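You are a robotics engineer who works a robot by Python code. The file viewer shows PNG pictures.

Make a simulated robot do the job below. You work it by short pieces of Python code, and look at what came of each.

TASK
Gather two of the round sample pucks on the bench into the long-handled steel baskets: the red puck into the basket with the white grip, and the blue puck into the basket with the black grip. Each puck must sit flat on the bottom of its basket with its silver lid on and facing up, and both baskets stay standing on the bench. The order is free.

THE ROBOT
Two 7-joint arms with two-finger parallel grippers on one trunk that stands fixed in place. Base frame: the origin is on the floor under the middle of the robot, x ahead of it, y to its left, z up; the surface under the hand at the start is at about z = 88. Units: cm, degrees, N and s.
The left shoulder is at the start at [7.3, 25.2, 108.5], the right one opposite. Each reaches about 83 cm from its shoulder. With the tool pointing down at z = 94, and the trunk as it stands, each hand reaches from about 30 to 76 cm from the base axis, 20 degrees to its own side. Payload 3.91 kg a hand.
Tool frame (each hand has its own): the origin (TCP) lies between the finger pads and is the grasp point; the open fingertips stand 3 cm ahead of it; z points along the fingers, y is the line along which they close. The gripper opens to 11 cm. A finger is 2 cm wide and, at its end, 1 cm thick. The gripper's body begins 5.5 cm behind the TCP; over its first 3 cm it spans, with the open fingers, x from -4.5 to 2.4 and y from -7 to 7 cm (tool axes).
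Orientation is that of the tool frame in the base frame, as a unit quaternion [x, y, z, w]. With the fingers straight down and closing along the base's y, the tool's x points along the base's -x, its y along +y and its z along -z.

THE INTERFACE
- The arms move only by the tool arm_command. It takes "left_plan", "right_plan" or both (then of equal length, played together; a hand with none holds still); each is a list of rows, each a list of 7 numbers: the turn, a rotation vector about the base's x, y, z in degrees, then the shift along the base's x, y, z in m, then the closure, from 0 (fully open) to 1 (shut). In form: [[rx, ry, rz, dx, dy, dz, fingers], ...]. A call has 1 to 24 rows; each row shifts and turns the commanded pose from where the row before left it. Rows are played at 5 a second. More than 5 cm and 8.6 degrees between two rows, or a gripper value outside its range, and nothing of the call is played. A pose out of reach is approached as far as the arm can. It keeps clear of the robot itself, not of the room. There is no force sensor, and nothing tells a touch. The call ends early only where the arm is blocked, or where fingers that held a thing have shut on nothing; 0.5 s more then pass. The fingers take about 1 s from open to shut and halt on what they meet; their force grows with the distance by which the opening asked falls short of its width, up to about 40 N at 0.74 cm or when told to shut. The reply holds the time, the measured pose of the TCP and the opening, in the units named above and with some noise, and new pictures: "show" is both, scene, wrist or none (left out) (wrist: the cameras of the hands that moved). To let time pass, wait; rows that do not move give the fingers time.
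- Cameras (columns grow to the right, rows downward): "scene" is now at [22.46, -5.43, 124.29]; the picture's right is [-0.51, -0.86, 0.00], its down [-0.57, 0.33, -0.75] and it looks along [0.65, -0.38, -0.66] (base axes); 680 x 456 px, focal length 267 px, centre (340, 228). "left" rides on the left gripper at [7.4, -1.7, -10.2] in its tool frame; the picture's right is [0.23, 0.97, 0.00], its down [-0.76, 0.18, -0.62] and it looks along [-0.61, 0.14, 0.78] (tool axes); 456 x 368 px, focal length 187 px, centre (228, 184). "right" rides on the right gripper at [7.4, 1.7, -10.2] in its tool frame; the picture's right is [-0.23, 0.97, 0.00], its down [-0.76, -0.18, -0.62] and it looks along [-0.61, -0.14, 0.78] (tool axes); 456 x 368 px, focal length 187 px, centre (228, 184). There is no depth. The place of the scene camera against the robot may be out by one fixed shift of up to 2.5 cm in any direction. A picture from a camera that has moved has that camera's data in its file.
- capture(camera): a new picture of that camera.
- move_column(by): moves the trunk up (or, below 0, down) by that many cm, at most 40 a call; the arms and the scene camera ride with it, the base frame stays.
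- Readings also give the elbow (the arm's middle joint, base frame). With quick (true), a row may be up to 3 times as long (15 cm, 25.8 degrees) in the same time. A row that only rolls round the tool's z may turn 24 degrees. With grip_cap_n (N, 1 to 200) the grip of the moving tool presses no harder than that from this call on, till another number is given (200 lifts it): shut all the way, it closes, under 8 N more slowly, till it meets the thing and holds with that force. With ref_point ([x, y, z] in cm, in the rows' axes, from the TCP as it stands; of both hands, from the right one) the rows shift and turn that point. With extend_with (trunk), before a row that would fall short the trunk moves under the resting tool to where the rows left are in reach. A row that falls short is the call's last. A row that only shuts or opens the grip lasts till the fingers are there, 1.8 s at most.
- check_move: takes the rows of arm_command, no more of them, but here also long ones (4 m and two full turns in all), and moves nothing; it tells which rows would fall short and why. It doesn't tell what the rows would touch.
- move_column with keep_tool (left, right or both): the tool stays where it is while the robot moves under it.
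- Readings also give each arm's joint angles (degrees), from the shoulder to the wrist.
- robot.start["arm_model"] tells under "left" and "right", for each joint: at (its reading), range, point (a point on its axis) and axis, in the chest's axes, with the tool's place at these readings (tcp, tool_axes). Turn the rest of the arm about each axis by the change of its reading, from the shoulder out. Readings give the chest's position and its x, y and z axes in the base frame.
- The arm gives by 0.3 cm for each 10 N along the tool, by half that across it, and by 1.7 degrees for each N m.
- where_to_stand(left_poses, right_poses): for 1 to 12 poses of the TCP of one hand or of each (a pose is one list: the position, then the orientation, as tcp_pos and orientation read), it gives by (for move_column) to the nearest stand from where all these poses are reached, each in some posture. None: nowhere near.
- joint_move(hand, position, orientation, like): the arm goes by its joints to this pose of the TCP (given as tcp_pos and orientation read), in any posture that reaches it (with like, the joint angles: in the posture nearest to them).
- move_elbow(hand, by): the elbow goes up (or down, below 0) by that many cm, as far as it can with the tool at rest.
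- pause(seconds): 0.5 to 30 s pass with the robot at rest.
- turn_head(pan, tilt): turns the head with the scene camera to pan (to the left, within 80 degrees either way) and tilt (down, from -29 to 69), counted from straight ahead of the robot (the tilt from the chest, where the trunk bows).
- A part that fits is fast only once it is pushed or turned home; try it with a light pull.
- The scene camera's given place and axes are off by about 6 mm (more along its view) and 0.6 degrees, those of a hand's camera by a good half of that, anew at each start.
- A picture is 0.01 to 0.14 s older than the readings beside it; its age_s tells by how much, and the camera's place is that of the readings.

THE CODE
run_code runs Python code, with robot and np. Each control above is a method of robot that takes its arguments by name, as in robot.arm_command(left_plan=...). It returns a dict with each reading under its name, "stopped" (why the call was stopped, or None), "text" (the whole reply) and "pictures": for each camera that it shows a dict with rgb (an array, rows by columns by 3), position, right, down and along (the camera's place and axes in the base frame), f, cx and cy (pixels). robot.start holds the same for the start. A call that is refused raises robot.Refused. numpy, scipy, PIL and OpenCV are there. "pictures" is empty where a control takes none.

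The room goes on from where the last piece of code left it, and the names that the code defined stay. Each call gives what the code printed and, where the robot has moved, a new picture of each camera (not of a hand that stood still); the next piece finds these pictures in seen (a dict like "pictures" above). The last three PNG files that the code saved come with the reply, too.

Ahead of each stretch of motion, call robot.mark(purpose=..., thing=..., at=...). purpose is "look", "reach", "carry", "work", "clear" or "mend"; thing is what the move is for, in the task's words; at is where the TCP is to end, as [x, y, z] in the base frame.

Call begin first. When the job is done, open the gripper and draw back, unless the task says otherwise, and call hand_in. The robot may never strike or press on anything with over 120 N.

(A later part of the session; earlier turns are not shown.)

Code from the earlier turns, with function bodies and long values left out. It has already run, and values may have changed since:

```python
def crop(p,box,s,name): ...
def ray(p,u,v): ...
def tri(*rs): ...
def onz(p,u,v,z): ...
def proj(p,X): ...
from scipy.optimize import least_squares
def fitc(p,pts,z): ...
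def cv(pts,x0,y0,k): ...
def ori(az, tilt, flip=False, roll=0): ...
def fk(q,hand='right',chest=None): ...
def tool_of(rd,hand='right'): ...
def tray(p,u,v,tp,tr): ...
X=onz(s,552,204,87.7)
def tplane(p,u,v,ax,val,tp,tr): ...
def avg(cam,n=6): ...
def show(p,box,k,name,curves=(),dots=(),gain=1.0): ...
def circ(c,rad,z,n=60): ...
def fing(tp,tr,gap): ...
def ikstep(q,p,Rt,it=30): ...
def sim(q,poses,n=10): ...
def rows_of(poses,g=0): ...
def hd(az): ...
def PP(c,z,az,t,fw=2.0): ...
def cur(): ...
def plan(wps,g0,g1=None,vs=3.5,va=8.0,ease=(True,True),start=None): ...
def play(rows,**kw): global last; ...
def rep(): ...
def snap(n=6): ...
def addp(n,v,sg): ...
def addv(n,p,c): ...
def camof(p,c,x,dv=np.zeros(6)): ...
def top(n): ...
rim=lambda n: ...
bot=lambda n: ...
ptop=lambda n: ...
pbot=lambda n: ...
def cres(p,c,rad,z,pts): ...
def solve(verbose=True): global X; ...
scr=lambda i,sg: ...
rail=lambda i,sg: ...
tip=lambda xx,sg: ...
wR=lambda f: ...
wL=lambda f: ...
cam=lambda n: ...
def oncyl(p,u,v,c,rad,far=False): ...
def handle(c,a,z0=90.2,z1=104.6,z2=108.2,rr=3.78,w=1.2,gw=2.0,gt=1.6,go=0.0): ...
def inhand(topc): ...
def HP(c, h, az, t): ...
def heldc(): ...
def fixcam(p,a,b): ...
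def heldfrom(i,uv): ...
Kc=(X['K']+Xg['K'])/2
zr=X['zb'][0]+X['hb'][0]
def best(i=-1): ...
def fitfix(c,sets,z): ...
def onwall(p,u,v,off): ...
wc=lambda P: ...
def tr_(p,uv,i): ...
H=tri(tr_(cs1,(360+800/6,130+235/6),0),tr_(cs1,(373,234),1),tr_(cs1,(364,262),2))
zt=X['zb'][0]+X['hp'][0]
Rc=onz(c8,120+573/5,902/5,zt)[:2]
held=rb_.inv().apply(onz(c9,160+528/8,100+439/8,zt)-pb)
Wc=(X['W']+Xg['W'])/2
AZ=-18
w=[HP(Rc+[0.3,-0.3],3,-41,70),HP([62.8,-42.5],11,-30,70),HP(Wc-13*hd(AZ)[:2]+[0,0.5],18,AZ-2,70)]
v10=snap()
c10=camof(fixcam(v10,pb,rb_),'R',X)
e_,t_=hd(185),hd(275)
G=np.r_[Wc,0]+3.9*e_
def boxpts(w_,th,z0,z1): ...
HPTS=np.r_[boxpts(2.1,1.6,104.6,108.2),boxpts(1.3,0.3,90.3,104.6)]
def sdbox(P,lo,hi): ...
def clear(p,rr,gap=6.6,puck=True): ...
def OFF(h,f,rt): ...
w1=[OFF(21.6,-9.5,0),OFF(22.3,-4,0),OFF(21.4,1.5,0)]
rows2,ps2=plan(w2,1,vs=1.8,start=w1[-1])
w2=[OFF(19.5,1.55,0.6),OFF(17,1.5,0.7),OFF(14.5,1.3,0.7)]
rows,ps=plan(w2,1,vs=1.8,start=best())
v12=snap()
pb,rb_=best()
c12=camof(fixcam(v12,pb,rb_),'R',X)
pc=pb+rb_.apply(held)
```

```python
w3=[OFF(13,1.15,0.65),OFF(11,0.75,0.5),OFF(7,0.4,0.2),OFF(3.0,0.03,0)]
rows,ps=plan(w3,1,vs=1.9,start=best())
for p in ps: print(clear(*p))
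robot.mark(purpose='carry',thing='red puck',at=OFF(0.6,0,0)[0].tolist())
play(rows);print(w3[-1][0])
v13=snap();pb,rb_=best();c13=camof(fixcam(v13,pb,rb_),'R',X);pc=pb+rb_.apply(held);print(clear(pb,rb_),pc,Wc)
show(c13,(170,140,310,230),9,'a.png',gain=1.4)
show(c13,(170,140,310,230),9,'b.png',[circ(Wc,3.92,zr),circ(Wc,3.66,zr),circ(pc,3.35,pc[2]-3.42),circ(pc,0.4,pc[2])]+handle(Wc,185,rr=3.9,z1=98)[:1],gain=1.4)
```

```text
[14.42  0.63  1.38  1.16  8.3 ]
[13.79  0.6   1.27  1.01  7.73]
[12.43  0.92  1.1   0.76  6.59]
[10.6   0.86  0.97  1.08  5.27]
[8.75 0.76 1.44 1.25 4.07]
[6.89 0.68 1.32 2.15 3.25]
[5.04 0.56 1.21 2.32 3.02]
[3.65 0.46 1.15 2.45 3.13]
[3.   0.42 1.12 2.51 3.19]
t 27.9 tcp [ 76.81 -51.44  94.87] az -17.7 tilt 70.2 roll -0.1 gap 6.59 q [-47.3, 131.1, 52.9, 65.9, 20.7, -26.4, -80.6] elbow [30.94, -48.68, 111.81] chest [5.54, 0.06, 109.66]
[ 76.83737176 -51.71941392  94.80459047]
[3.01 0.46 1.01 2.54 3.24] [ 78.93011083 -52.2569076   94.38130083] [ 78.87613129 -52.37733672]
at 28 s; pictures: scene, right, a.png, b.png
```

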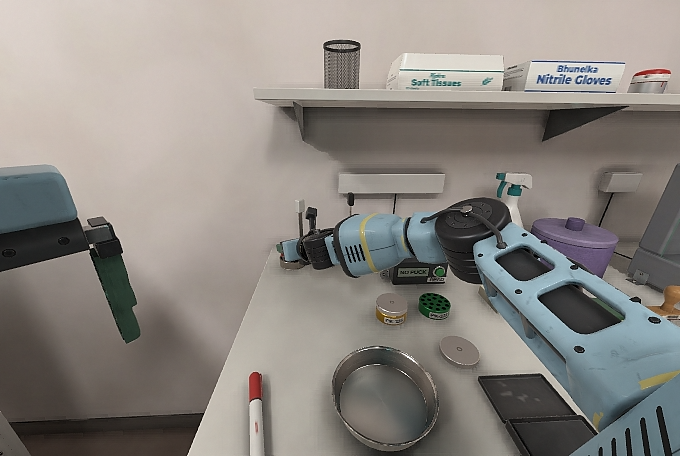

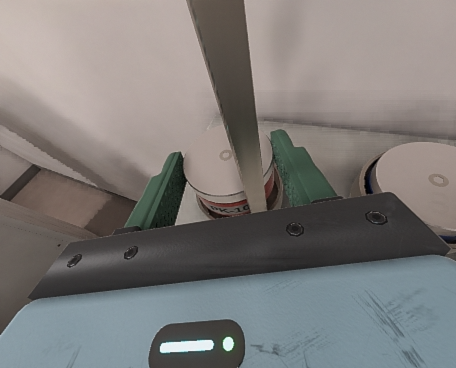

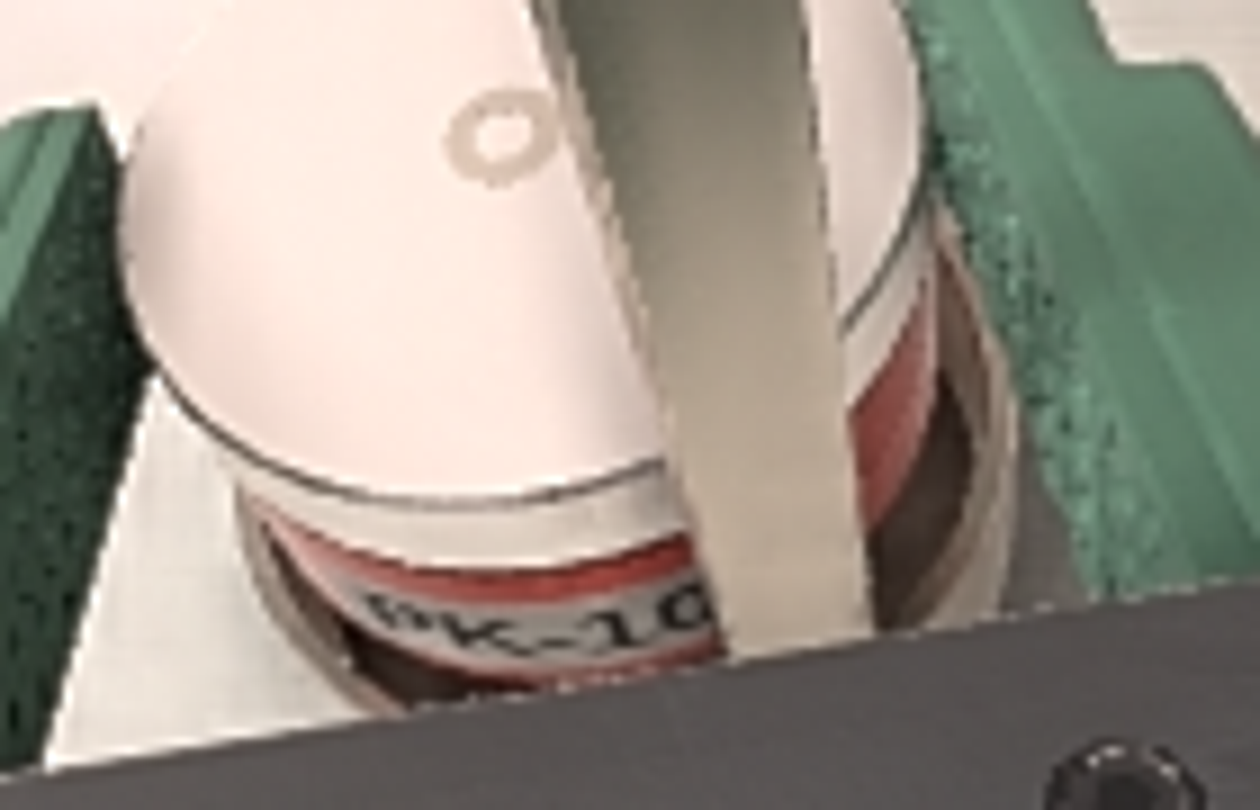

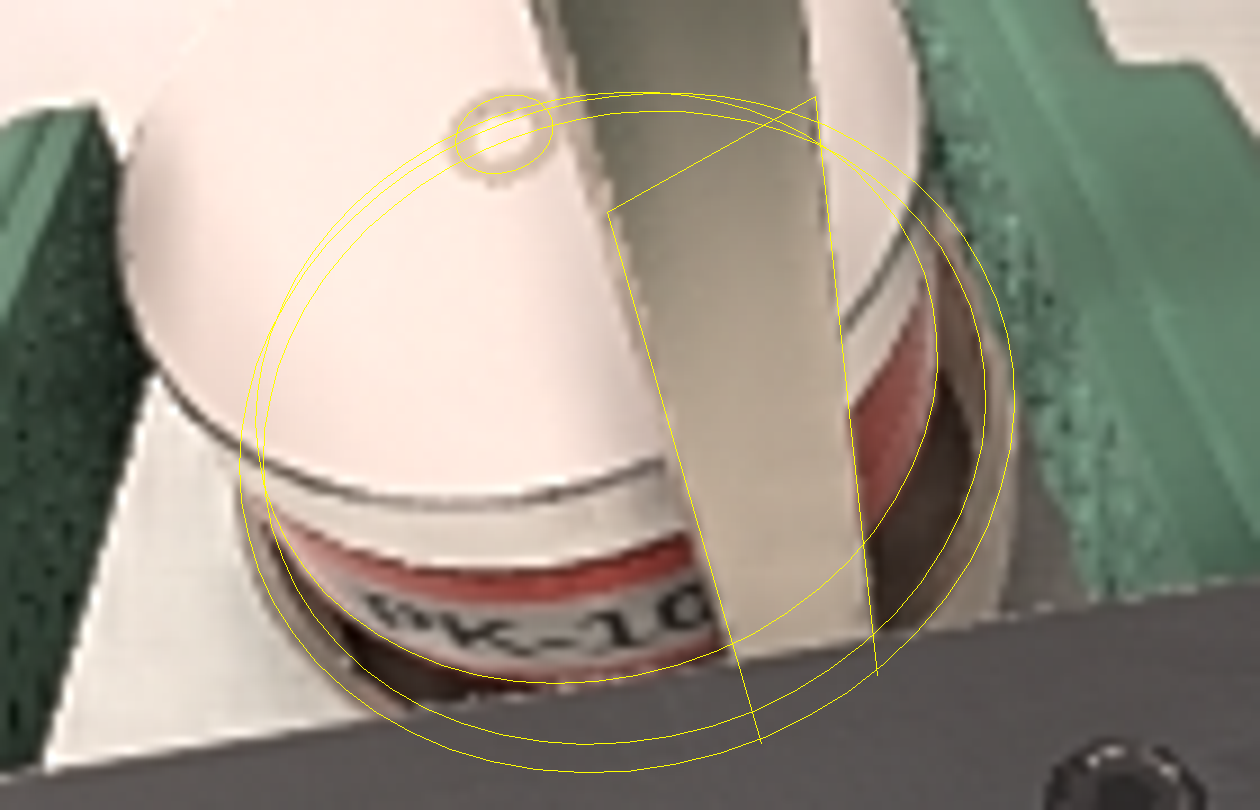

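```python
inn=cv([(266,530),(298,600),(350,665),(412,706),(912,620),(957,545),(976,450)],170,140,9)
Xi=np.array([onz(c13,u,v,zr)[:2] for u,v in inn])
o=least_squares(lambda q:np.linalg.norm(Xi-q,axis=1)-3.68,Wc);d=(o.x+Wc)/2-pc[:2];print(o.x,o.fun.round(2),d)
h=pc[2]-zt
w=[(pb+[d[0],d[1],-0.5],rb_),(pb+[d[0],d[1],0.56-h],rb_)]
rows,ps=plan(w,1,vs=0.8,start=(pb,rb_))
robot.mark(purpose='carry',thing='red puck',at=w[-1][0].tolist())
play(rows)
v14=snap();pb,rb_=best();c14=camof(fixcam(v14,pb,rb_),'R',X);pc=pb+rb_.apply(held);print(clear(pb,rb_),pc,Wc)
show(c14,(170,110,310,230),8,'a.png',[circ(Wc,3.92,zr),circ(pc,0.4,pc[2])],gain=1.3)
```

```text
[ 78.80366508 -52.35271887] [ 0.03 -0.01 -0.01 -0.04  0.07  0.03 -0.09] [-0.09021264 -0.10812019]
t 29.2 tcp [ 76.88 -51.72  92.42] az -17.6 tilt 70.3 roll -0.2 gap 6.59 q [-51.2, 131.4, 54.7, 64.4, 15.7, -26.0, -76.5] elbow [31.1, -48.59, 110.38] chest [5.54, 0.06, 109.66]
[0.61 0.49 1.14 2.45 3.22] [ 78.98110438 -52.40603162  91.98667115] [ 78.87613129 -52.37733672]
at 29 s; pictures: scene, right, a.png
```

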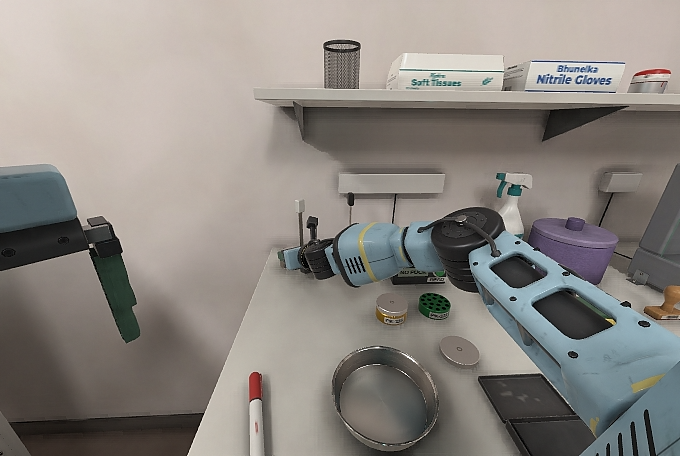

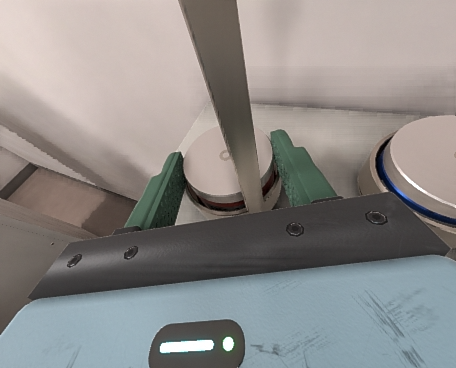

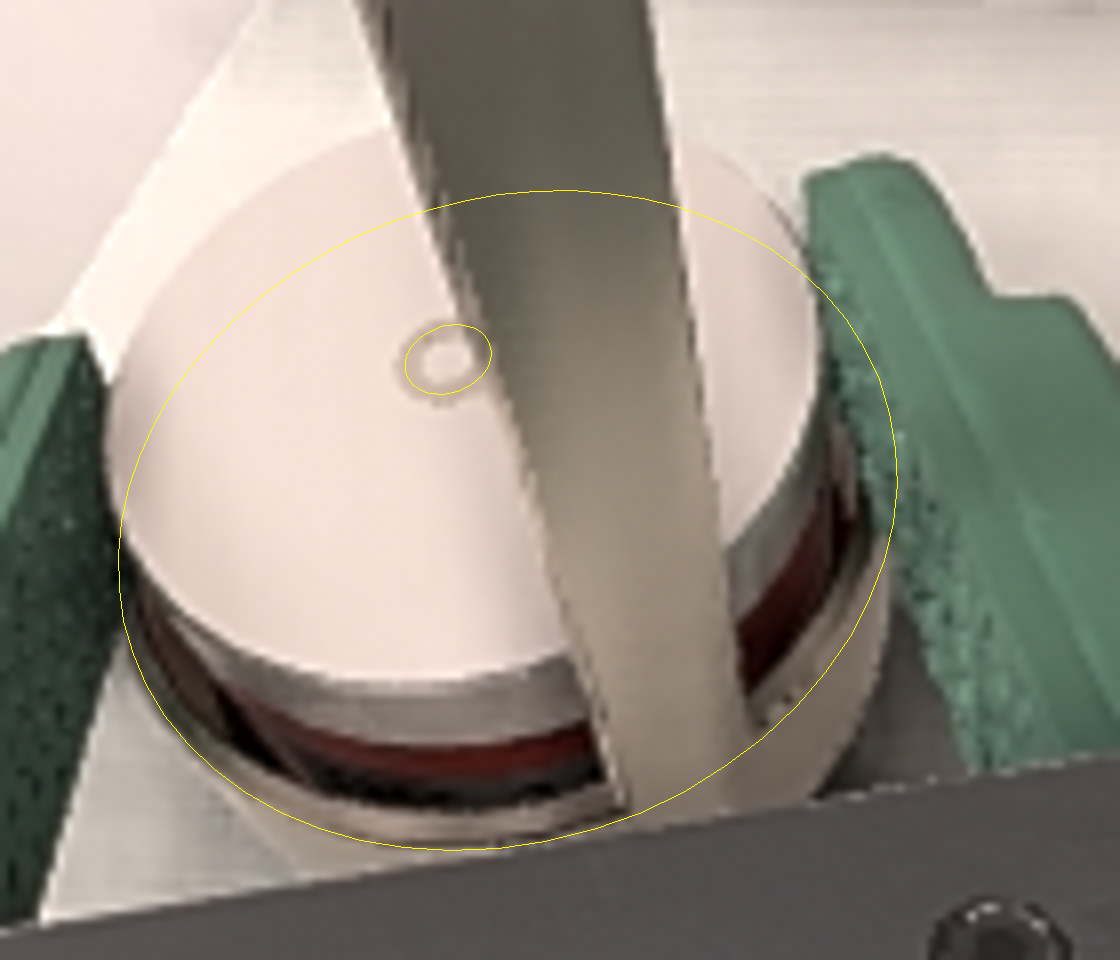

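```python
w=[(pb-2.5*hd(AZ)+[0,0,1.0],rb_),(pb-8*hd(AZ)+[0,0,5],rb_),(pb-16*hd(AZ)+[0,0,17],rb_)]
rows,ps=plan(w,0.28,0.28,vs=3.0,start=(pb,rb_))
for i,rw in enumerate(rows): rw[6]=float(np.interp(i,[0,3,8],[0.26,0.2,0]))
print(min(clear(*p,gap=7.4,puck=False)[1:].min() for p in ps))
robot.mark(purpose='clear',thing='red puck',at=w[-1][0].tolist())
play([[0,0,0,0,0,0,g] for g in (0.40,0.31,0.28,0.28)]+rows)
v15=snap();pb,rb_=best();c15=camof(fixcam(v15,pb,rb_),'R',X)
cs=[circ(Wc,3.35,zt+0.25),circ(Kc,3.35,zt+0.25)]
show(c15,(170,70,390,220),6,'a.png',cs)
s4=camof(avg('scene',8),'S',X)
show(s4,(265,185,385,280),9,'b.png')
```

```text
1.52
t 32.7 tcp [ 61.6  -46.77 109.3 ] az -17.5 tilt 70.3 roll -0.3 gap 10.95 q [-16.6, 107.1, 52.6, 111.2, 36.3, -54.3, -104.0] elbow [17.35, -56.29, 115.43] chest [5.52, 0.07, 109.66]
at 33 s; pictures: scene, right, a.png, b.png
```

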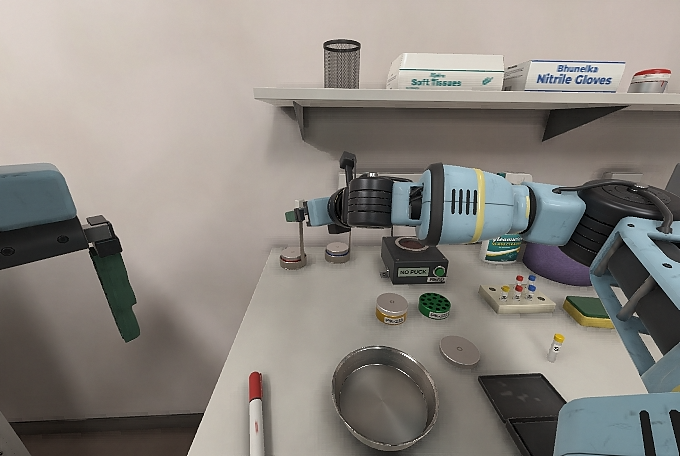

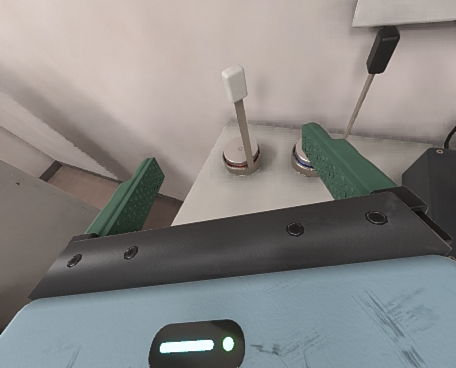

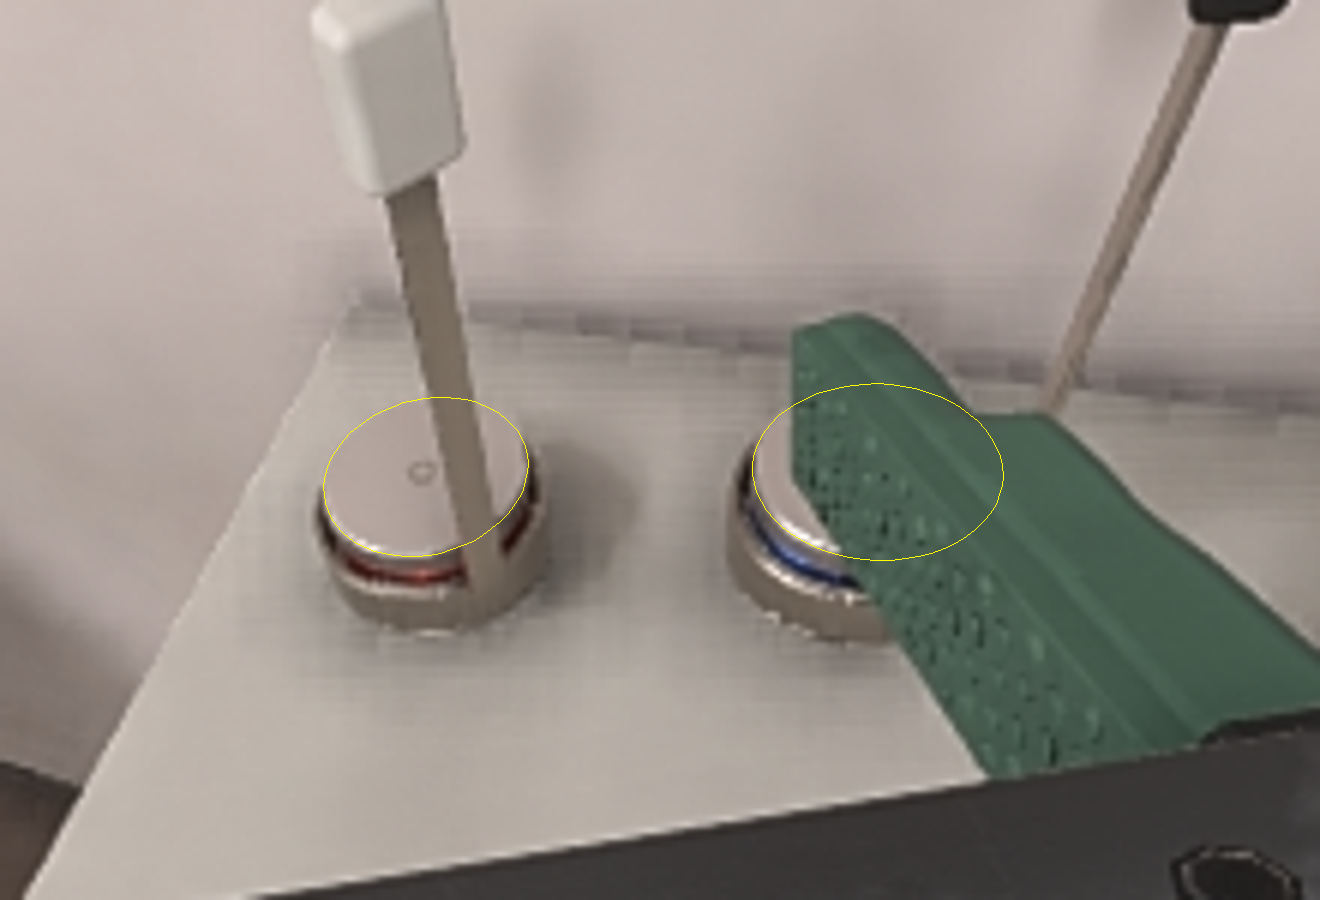

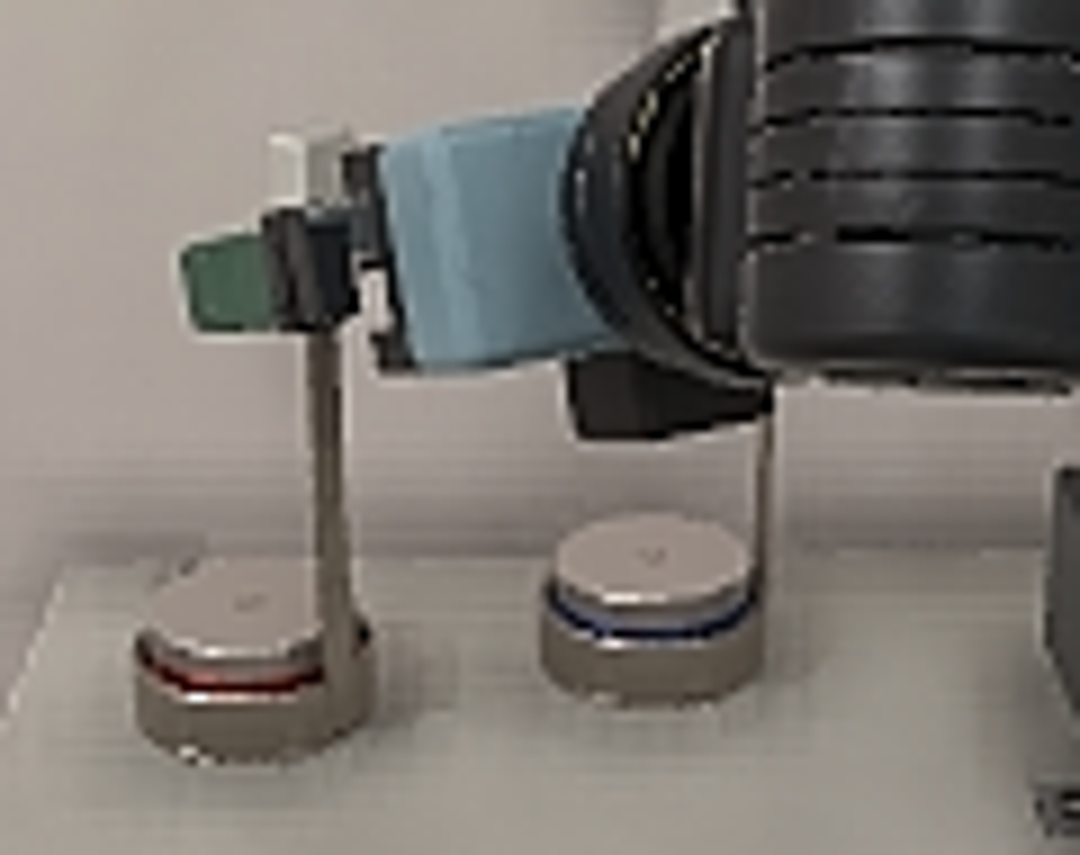

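Request:
hand_in()

```text
Handed in.
```

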